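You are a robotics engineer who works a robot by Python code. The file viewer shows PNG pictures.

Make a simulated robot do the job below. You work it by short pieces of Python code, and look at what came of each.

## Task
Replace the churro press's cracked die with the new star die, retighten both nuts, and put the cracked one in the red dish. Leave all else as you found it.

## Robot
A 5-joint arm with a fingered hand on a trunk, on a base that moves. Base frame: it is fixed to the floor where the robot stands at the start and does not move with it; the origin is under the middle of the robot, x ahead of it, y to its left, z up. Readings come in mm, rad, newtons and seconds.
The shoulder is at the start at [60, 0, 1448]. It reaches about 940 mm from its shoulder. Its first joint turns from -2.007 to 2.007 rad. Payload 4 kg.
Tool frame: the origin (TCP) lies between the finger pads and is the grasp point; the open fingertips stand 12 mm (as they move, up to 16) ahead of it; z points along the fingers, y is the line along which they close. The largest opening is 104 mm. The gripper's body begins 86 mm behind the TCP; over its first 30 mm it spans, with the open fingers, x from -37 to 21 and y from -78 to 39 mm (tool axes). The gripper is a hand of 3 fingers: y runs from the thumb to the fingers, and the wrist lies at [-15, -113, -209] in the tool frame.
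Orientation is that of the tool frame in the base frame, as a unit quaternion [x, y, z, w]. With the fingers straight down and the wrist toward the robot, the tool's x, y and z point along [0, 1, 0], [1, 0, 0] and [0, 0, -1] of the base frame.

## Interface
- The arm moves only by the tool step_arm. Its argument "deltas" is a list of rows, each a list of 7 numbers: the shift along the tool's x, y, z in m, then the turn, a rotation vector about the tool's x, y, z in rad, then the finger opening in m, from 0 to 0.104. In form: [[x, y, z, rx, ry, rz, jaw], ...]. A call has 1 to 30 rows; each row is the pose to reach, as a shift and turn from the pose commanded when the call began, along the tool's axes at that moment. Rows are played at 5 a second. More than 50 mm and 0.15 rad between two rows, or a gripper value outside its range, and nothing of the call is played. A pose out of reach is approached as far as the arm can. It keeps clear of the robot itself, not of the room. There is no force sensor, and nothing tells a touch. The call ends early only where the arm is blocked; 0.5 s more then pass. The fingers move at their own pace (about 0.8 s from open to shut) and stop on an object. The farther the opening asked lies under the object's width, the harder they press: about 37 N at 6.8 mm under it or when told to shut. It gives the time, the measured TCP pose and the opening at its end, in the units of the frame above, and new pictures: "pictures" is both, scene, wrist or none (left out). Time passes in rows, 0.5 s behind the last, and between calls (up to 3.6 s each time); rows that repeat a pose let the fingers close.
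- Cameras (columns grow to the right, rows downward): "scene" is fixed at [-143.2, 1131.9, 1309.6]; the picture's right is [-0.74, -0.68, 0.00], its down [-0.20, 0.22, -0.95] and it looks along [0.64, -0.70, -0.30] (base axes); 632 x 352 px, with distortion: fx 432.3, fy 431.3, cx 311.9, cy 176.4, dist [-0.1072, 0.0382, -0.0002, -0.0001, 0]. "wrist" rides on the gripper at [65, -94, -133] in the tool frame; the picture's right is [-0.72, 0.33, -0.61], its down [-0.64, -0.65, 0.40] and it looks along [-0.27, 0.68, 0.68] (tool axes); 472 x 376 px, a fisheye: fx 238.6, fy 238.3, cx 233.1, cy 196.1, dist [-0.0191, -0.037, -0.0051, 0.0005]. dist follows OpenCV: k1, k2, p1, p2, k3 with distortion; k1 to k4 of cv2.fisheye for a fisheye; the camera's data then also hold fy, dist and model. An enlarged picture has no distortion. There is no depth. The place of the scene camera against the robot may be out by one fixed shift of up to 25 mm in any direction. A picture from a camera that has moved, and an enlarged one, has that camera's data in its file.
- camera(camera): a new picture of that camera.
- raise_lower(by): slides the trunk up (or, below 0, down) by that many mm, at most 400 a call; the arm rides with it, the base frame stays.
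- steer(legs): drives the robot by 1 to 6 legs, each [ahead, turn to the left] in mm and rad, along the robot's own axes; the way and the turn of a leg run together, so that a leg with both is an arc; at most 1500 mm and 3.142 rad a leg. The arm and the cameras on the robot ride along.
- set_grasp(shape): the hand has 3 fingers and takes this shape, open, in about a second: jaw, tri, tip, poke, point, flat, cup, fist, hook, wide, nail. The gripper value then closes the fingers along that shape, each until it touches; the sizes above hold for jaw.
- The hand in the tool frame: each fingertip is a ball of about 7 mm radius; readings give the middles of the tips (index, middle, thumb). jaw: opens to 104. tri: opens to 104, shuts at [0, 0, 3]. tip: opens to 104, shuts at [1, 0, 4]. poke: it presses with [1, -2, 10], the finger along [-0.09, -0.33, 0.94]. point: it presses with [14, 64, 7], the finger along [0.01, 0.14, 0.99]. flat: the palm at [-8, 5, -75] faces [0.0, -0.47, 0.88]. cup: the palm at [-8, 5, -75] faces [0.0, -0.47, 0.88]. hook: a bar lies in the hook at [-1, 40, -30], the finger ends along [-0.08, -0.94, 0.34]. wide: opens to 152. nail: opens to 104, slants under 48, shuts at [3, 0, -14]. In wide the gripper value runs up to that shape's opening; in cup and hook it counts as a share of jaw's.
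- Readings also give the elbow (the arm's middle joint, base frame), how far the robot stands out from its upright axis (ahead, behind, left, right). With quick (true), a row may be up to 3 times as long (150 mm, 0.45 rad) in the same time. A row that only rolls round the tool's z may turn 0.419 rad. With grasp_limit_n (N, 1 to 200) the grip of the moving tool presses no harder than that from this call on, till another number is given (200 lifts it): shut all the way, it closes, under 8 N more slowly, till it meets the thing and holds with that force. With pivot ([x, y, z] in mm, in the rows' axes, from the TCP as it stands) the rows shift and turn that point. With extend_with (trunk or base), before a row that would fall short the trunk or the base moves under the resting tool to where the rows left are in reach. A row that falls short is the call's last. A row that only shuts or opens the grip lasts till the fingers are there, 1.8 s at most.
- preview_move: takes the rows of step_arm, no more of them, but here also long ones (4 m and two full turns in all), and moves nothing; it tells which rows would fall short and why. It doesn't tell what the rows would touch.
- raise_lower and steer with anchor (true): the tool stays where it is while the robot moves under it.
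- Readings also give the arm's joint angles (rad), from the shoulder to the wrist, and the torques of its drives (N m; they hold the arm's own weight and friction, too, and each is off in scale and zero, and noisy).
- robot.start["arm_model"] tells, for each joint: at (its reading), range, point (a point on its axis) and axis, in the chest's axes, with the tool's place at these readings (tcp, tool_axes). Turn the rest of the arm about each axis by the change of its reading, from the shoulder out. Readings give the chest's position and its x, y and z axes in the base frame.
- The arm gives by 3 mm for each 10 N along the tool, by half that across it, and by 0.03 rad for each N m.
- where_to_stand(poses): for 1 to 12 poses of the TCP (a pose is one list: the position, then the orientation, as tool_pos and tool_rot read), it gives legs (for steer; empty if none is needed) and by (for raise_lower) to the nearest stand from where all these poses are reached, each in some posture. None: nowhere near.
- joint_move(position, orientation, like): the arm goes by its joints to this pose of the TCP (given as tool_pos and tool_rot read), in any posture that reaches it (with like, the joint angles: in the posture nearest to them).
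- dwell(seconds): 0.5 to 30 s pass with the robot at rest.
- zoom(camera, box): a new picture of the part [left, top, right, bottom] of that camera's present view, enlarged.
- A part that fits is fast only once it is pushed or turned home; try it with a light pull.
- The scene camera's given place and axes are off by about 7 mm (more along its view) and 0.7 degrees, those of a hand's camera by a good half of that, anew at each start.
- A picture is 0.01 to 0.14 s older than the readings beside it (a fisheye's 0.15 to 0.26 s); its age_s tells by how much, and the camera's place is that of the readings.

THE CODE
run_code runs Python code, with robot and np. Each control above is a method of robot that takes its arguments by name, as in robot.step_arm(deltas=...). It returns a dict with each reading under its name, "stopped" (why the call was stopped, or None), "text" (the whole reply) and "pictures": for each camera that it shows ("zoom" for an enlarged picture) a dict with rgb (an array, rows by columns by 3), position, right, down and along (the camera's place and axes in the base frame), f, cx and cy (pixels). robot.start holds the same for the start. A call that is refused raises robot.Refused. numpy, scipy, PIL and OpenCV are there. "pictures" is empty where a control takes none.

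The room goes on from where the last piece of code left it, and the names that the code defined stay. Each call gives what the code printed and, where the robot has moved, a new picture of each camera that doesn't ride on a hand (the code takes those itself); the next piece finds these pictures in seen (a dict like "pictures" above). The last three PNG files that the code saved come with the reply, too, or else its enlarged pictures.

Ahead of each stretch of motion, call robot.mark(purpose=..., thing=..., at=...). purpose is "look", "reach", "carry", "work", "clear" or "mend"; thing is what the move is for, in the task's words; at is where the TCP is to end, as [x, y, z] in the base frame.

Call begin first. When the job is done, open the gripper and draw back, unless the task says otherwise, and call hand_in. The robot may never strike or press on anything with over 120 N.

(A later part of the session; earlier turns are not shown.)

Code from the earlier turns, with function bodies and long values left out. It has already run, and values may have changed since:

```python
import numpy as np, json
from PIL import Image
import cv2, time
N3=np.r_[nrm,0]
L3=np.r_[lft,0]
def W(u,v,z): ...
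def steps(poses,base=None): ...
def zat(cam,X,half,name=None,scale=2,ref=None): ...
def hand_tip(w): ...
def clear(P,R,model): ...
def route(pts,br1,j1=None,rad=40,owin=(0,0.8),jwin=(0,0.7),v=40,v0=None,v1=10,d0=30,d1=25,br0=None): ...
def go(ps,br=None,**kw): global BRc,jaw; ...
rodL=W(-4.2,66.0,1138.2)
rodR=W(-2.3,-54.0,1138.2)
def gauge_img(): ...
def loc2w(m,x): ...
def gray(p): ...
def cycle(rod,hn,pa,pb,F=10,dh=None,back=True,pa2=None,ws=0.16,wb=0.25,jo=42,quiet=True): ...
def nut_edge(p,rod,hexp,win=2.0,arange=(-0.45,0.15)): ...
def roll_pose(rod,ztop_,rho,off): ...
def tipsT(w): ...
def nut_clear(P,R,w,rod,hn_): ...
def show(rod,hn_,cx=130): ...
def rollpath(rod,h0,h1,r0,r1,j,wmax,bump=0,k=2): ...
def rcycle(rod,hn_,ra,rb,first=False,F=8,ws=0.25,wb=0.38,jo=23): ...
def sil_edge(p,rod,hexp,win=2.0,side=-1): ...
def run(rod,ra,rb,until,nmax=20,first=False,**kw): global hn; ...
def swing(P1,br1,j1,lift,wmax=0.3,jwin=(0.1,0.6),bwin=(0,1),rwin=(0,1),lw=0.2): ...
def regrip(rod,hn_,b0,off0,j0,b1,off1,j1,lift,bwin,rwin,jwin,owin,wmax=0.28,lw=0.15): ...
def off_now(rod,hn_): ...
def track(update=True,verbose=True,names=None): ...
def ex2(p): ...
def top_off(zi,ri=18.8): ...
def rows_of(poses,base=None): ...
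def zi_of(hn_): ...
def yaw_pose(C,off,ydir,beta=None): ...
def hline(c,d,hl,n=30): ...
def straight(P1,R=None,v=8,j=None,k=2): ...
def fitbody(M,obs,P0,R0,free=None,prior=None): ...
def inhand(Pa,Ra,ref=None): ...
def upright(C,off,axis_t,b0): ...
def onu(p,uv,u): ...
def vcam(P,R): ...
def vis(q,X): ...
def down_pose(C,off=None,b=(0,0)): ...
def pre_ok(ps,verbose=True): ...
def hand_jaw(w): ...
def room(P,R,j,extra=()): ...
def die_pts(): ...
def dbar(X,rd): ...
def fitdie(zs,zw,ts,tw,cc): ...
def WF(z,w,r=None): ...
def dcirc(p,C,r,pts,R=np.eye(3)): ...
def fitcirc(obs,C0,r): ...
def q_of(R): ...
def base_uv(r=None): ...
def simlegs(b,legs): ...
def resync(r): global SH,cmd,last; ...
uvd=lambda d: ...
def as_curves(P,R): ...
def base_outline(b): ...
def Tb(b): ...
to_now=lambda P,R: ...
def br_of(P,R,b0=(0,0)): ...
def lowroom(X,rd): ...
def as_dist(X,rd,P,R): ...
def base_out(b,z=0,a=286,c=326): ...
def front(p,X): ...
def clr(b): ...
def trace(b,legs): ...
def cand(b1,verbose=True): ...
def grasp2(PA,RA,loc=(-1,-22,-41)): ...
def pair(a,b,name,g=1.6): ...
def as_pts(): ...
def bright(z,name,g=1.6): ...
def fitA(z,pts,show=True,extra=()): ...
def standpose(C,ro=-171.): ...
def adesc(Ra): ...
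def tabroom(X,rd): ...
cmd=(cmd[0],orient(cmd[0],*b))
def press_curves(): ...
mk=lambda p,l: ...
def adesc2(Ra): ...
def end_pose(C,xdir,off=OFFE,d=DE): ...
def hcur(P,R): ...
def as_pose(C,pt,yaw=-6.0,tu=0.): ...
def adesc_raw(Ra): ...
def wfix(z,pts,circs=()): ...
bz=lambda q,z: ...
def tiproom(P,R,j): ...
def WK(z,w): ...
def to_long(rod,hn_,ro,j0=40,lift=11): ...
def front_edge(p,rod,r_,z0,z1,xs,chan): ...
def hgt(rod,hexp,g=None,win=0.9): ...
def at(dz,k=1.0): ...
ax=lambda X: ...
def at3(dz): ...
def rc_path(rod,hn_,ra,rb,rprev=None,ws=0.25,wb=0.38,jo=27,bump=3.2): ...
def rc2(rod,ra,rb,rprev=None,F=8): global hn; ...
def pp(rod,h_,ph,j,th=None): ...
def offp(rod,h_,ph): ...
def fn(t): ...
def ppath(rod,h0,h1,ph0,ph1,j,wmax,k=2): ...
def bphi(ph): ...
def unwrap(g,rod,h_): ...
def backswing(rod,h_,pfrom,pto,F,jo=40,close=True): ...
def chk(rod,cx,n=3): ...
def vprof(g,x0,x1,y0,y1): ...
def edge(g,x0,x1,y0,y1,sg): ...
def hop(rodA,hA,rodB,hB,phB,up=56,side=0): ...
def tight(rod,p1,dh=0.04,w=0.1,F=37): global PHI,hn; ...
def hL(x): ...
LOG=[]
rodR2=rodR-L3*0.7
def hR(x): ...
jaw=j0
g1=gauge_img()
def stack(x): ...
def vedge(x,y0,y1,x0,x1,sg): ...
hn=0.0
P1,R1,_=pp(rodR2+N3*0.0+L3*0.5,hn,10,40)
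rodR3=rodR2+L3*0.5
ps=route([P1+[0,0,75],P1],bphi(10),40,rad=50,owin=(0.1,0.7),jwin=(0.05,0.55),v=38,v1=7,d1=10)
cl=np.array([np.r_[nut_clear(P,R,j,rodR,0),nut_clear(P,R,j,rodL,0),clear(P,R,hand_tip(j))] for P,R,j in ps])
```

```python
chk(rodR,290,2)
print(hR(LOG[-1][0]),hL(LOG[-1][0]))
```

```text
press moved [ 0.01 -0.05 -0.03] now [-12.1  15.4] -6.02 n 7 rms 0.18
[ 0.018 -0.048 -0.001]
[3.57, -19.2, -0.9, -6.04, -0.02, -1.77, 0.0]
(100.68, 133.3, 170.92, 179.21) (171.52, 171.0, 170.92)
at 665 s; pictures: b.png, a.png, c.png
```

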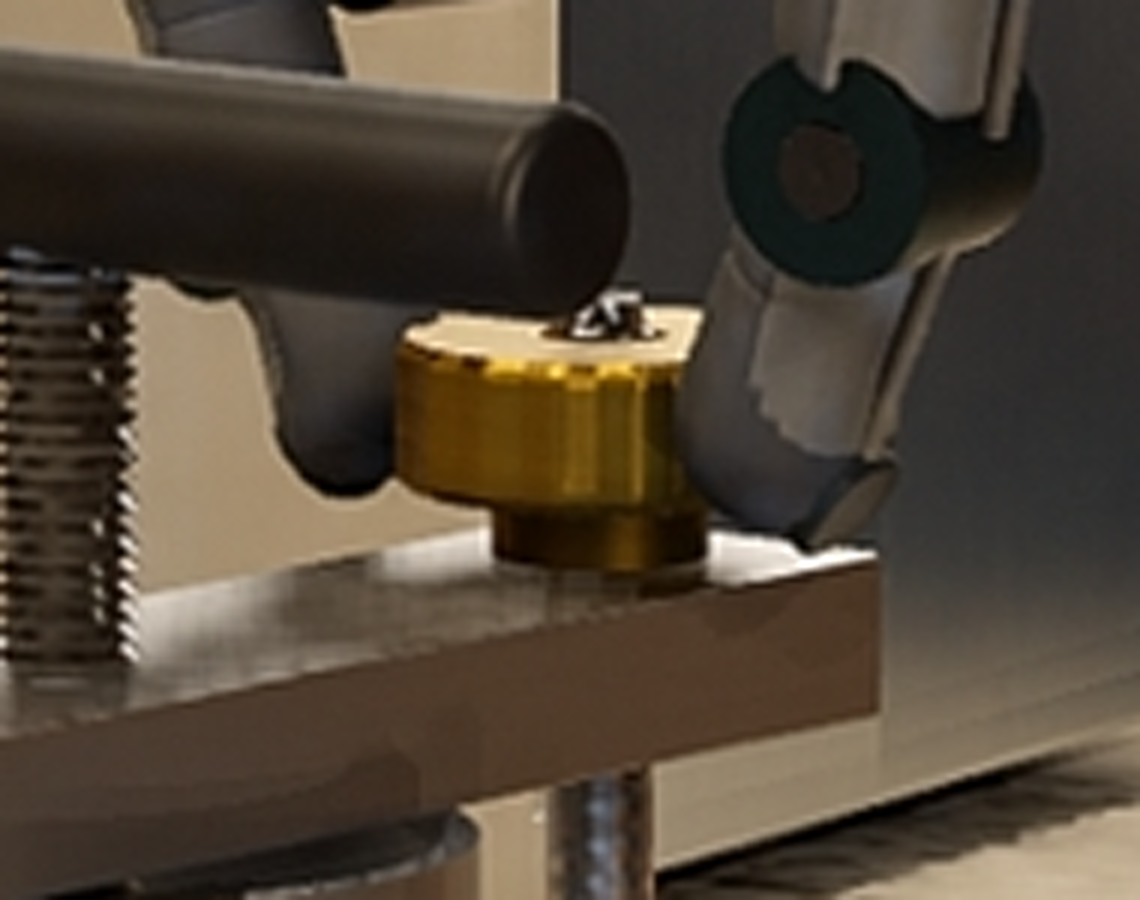

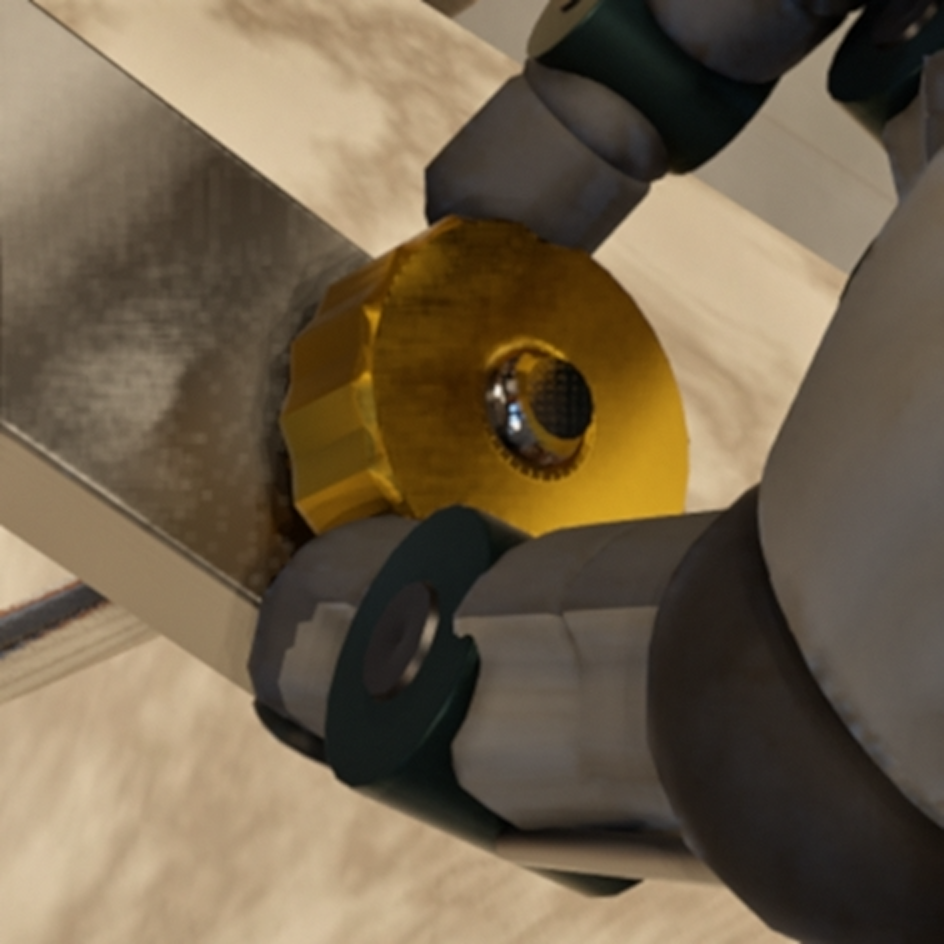

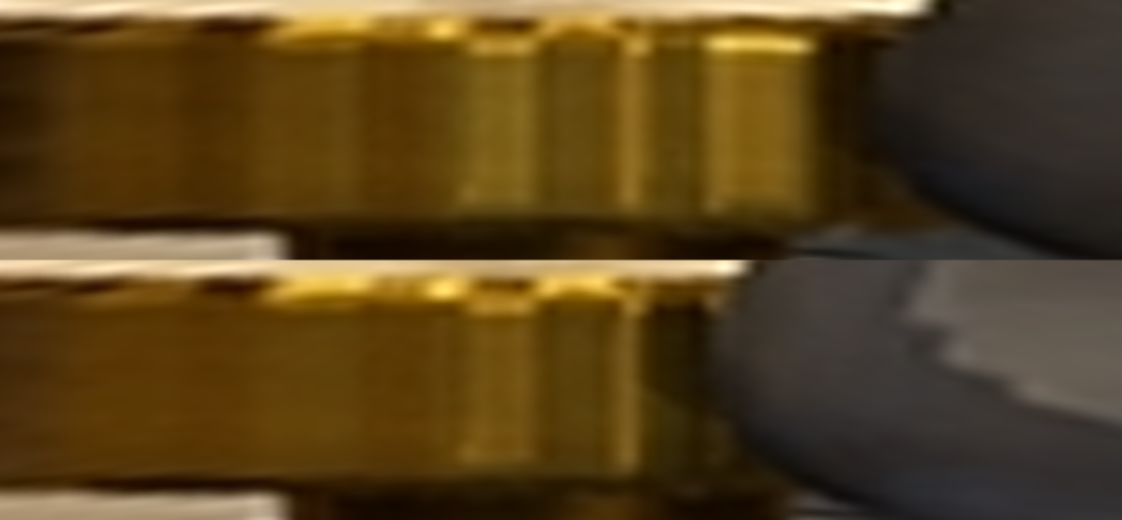

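```python
P0=cmd[0].copy();Pend=W(-190,-20,1240)
j0=jaw;jaw=42
ps=route([P0+[0,0,75],Pend],(0,0),95,rad=50,owin=(0.2,0.9),jwin=(0.45,0.95),v=38,v0=10,v1=14,d0=8,d1=10)
jaw=j0
cl=np.array([np.r_[nut_clear(P,R,j,rodR,0),nut_clear(P,R,j,rodL,0),clear(P,R,hand_tip(j))] for P,R,j in ps]);print(len(ps),cl.min(0),steps(ps,cmd).max(0))
if cl.min()>2.5 and cl[:,3].min()>8 and pre_ok(ps):
    robot.mark(purpose='clear',thing='churro press',at=Pend.round(1).tolist())
    r=go([(cmd[0],cmd[1],42)]+ps,(0,0))
else: print(cl)
```

```text
11 [  4.8  98.8  13.5  41.8  51.8 177.4] [34.927  0.021]
t 668.2 uvz [-189.3  -19.3 1238.9] err uvz [ 0.7  0.7 -1.1] [0.002 0.002 0.001] w 91.4 tq [ 0.44 -9.11 -4.28 -0.8   0.02] tips [[-0.5, 53.9, 3.1], [-9.1, -3.9, -47.1], [-0.3, -55.8, 2.3]]
at 668 s; pictures: scene
```

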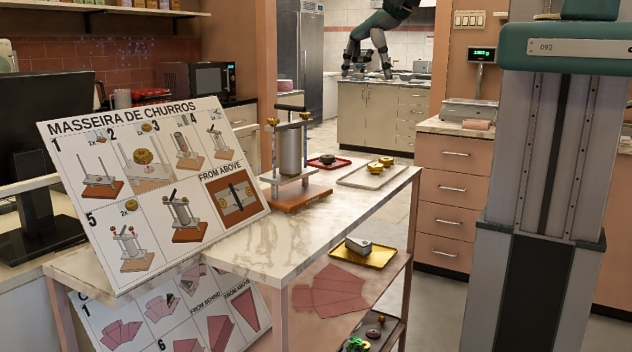

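```python
print(track(update=False))
g2=gauge_img();print(hR(g2),hL(g2))
s1=robot.camera(camera='scene')['pictures']['scene'];s0=robot.start['pictures']['scene']
Image.fromarray(np.vstack([cv2.resize(x['rgb'],None,fx=2,fy=2,interpolation=cv2.INTER_CUBIC) for x in (s0,s1)])).save('a.png')
z1=zat('scene',W(-15,-60,1030),110,'b.png')
Image.fromarray(cv2.resize(np.vstack([unwrap(x,rodL,0.3) for x in (g1,g2)]+[unwrap(x,rodR,0.3) for x in (g1,g2)]),None,fx=1.5,fy=1.5)).save('c.png')
```

```text
press moved [ 0.04 -0.12 -0.01] now [-12.1  15.4] -6.0 n 7 rms 0.13
[ 0.065 -0.105 -0.   ]
(100.39, 132.78, 170.47, 178.83) (170.89, 170.54, 170.47)
at 668 s; pictures: a.png, b.png, c.png
```

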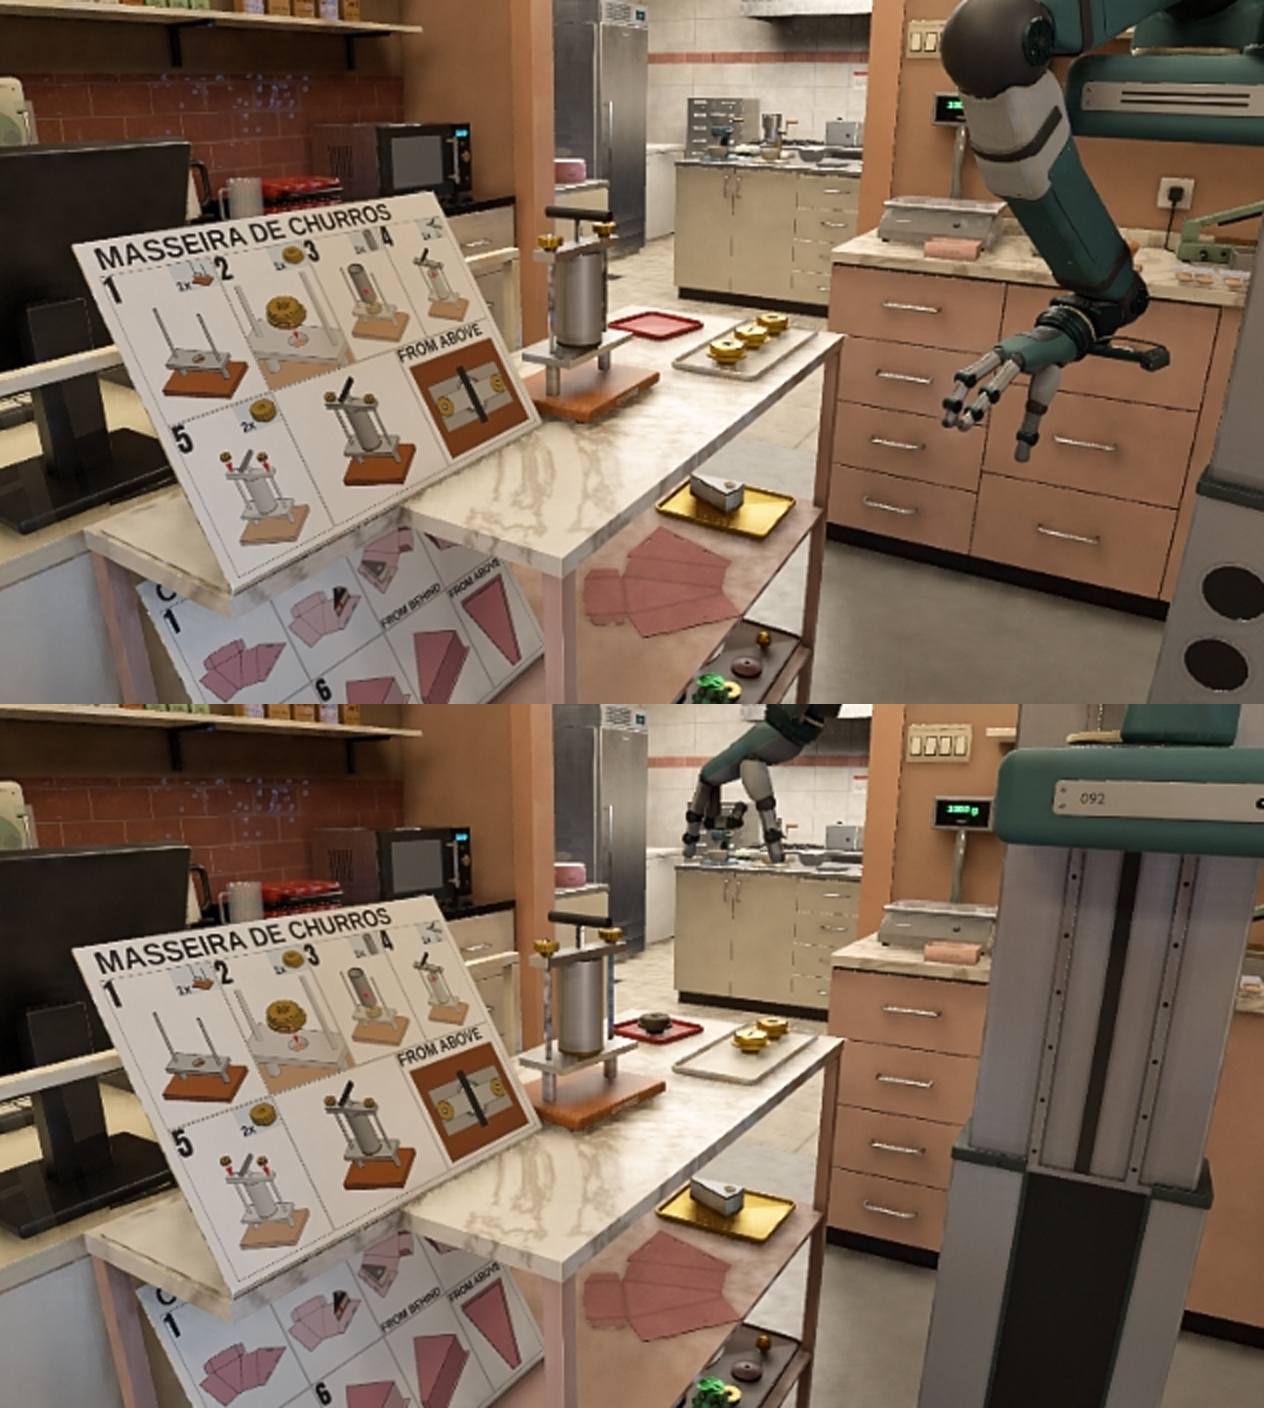

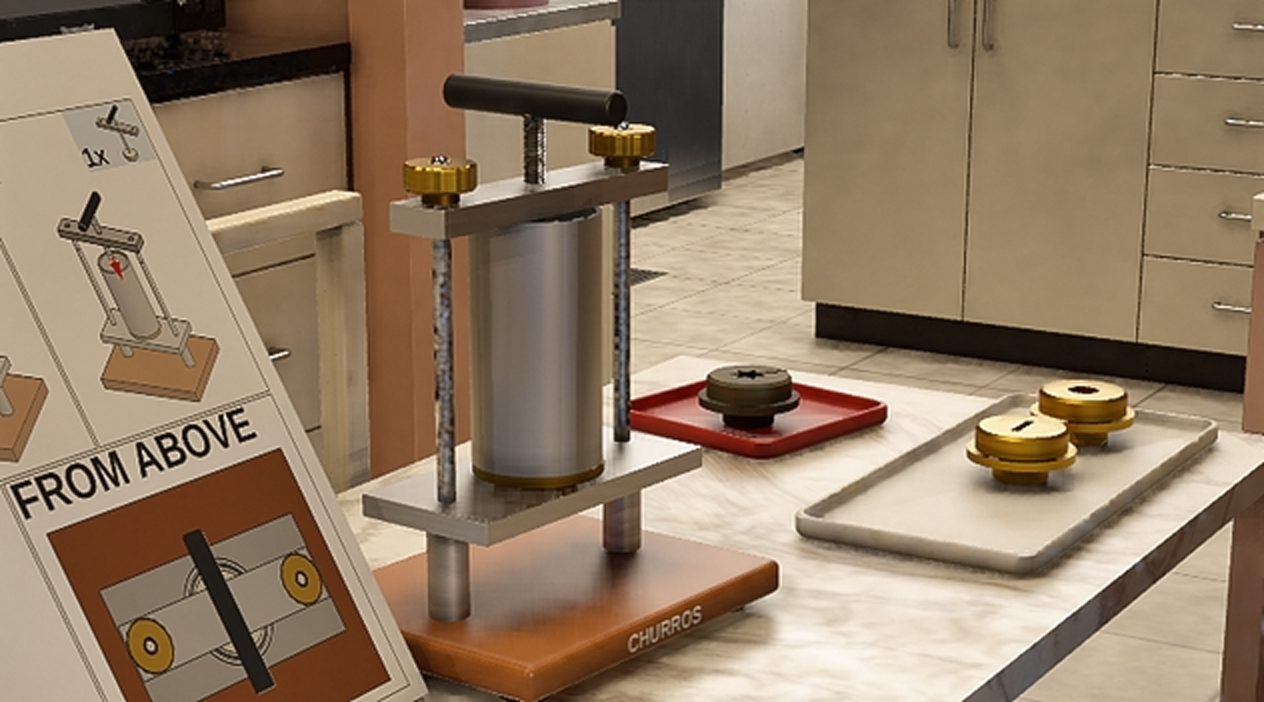

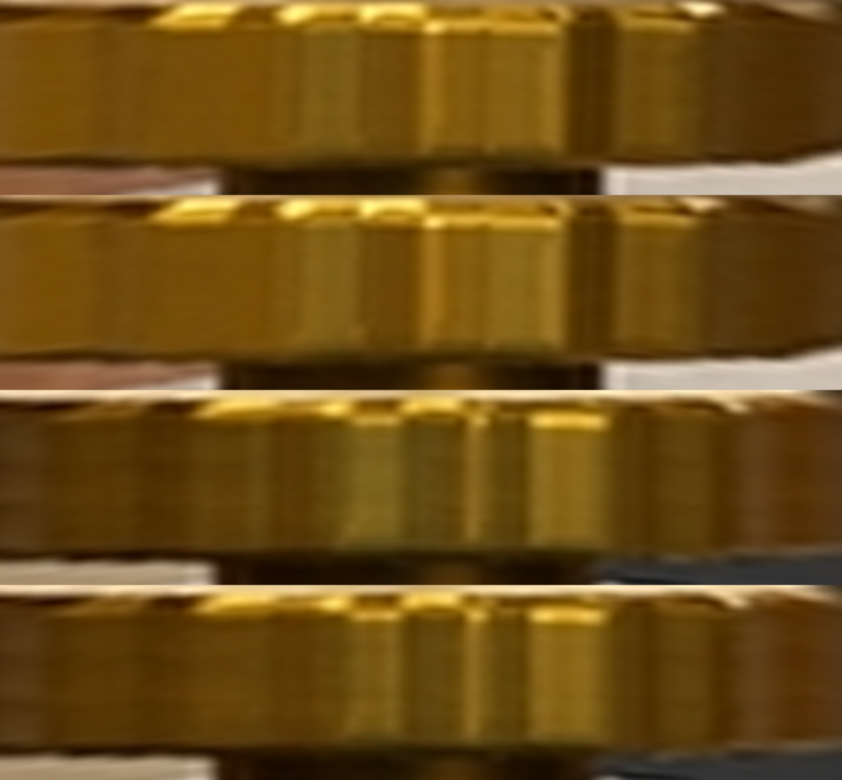

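Request:
hand_in()

```text
Handed in.
```

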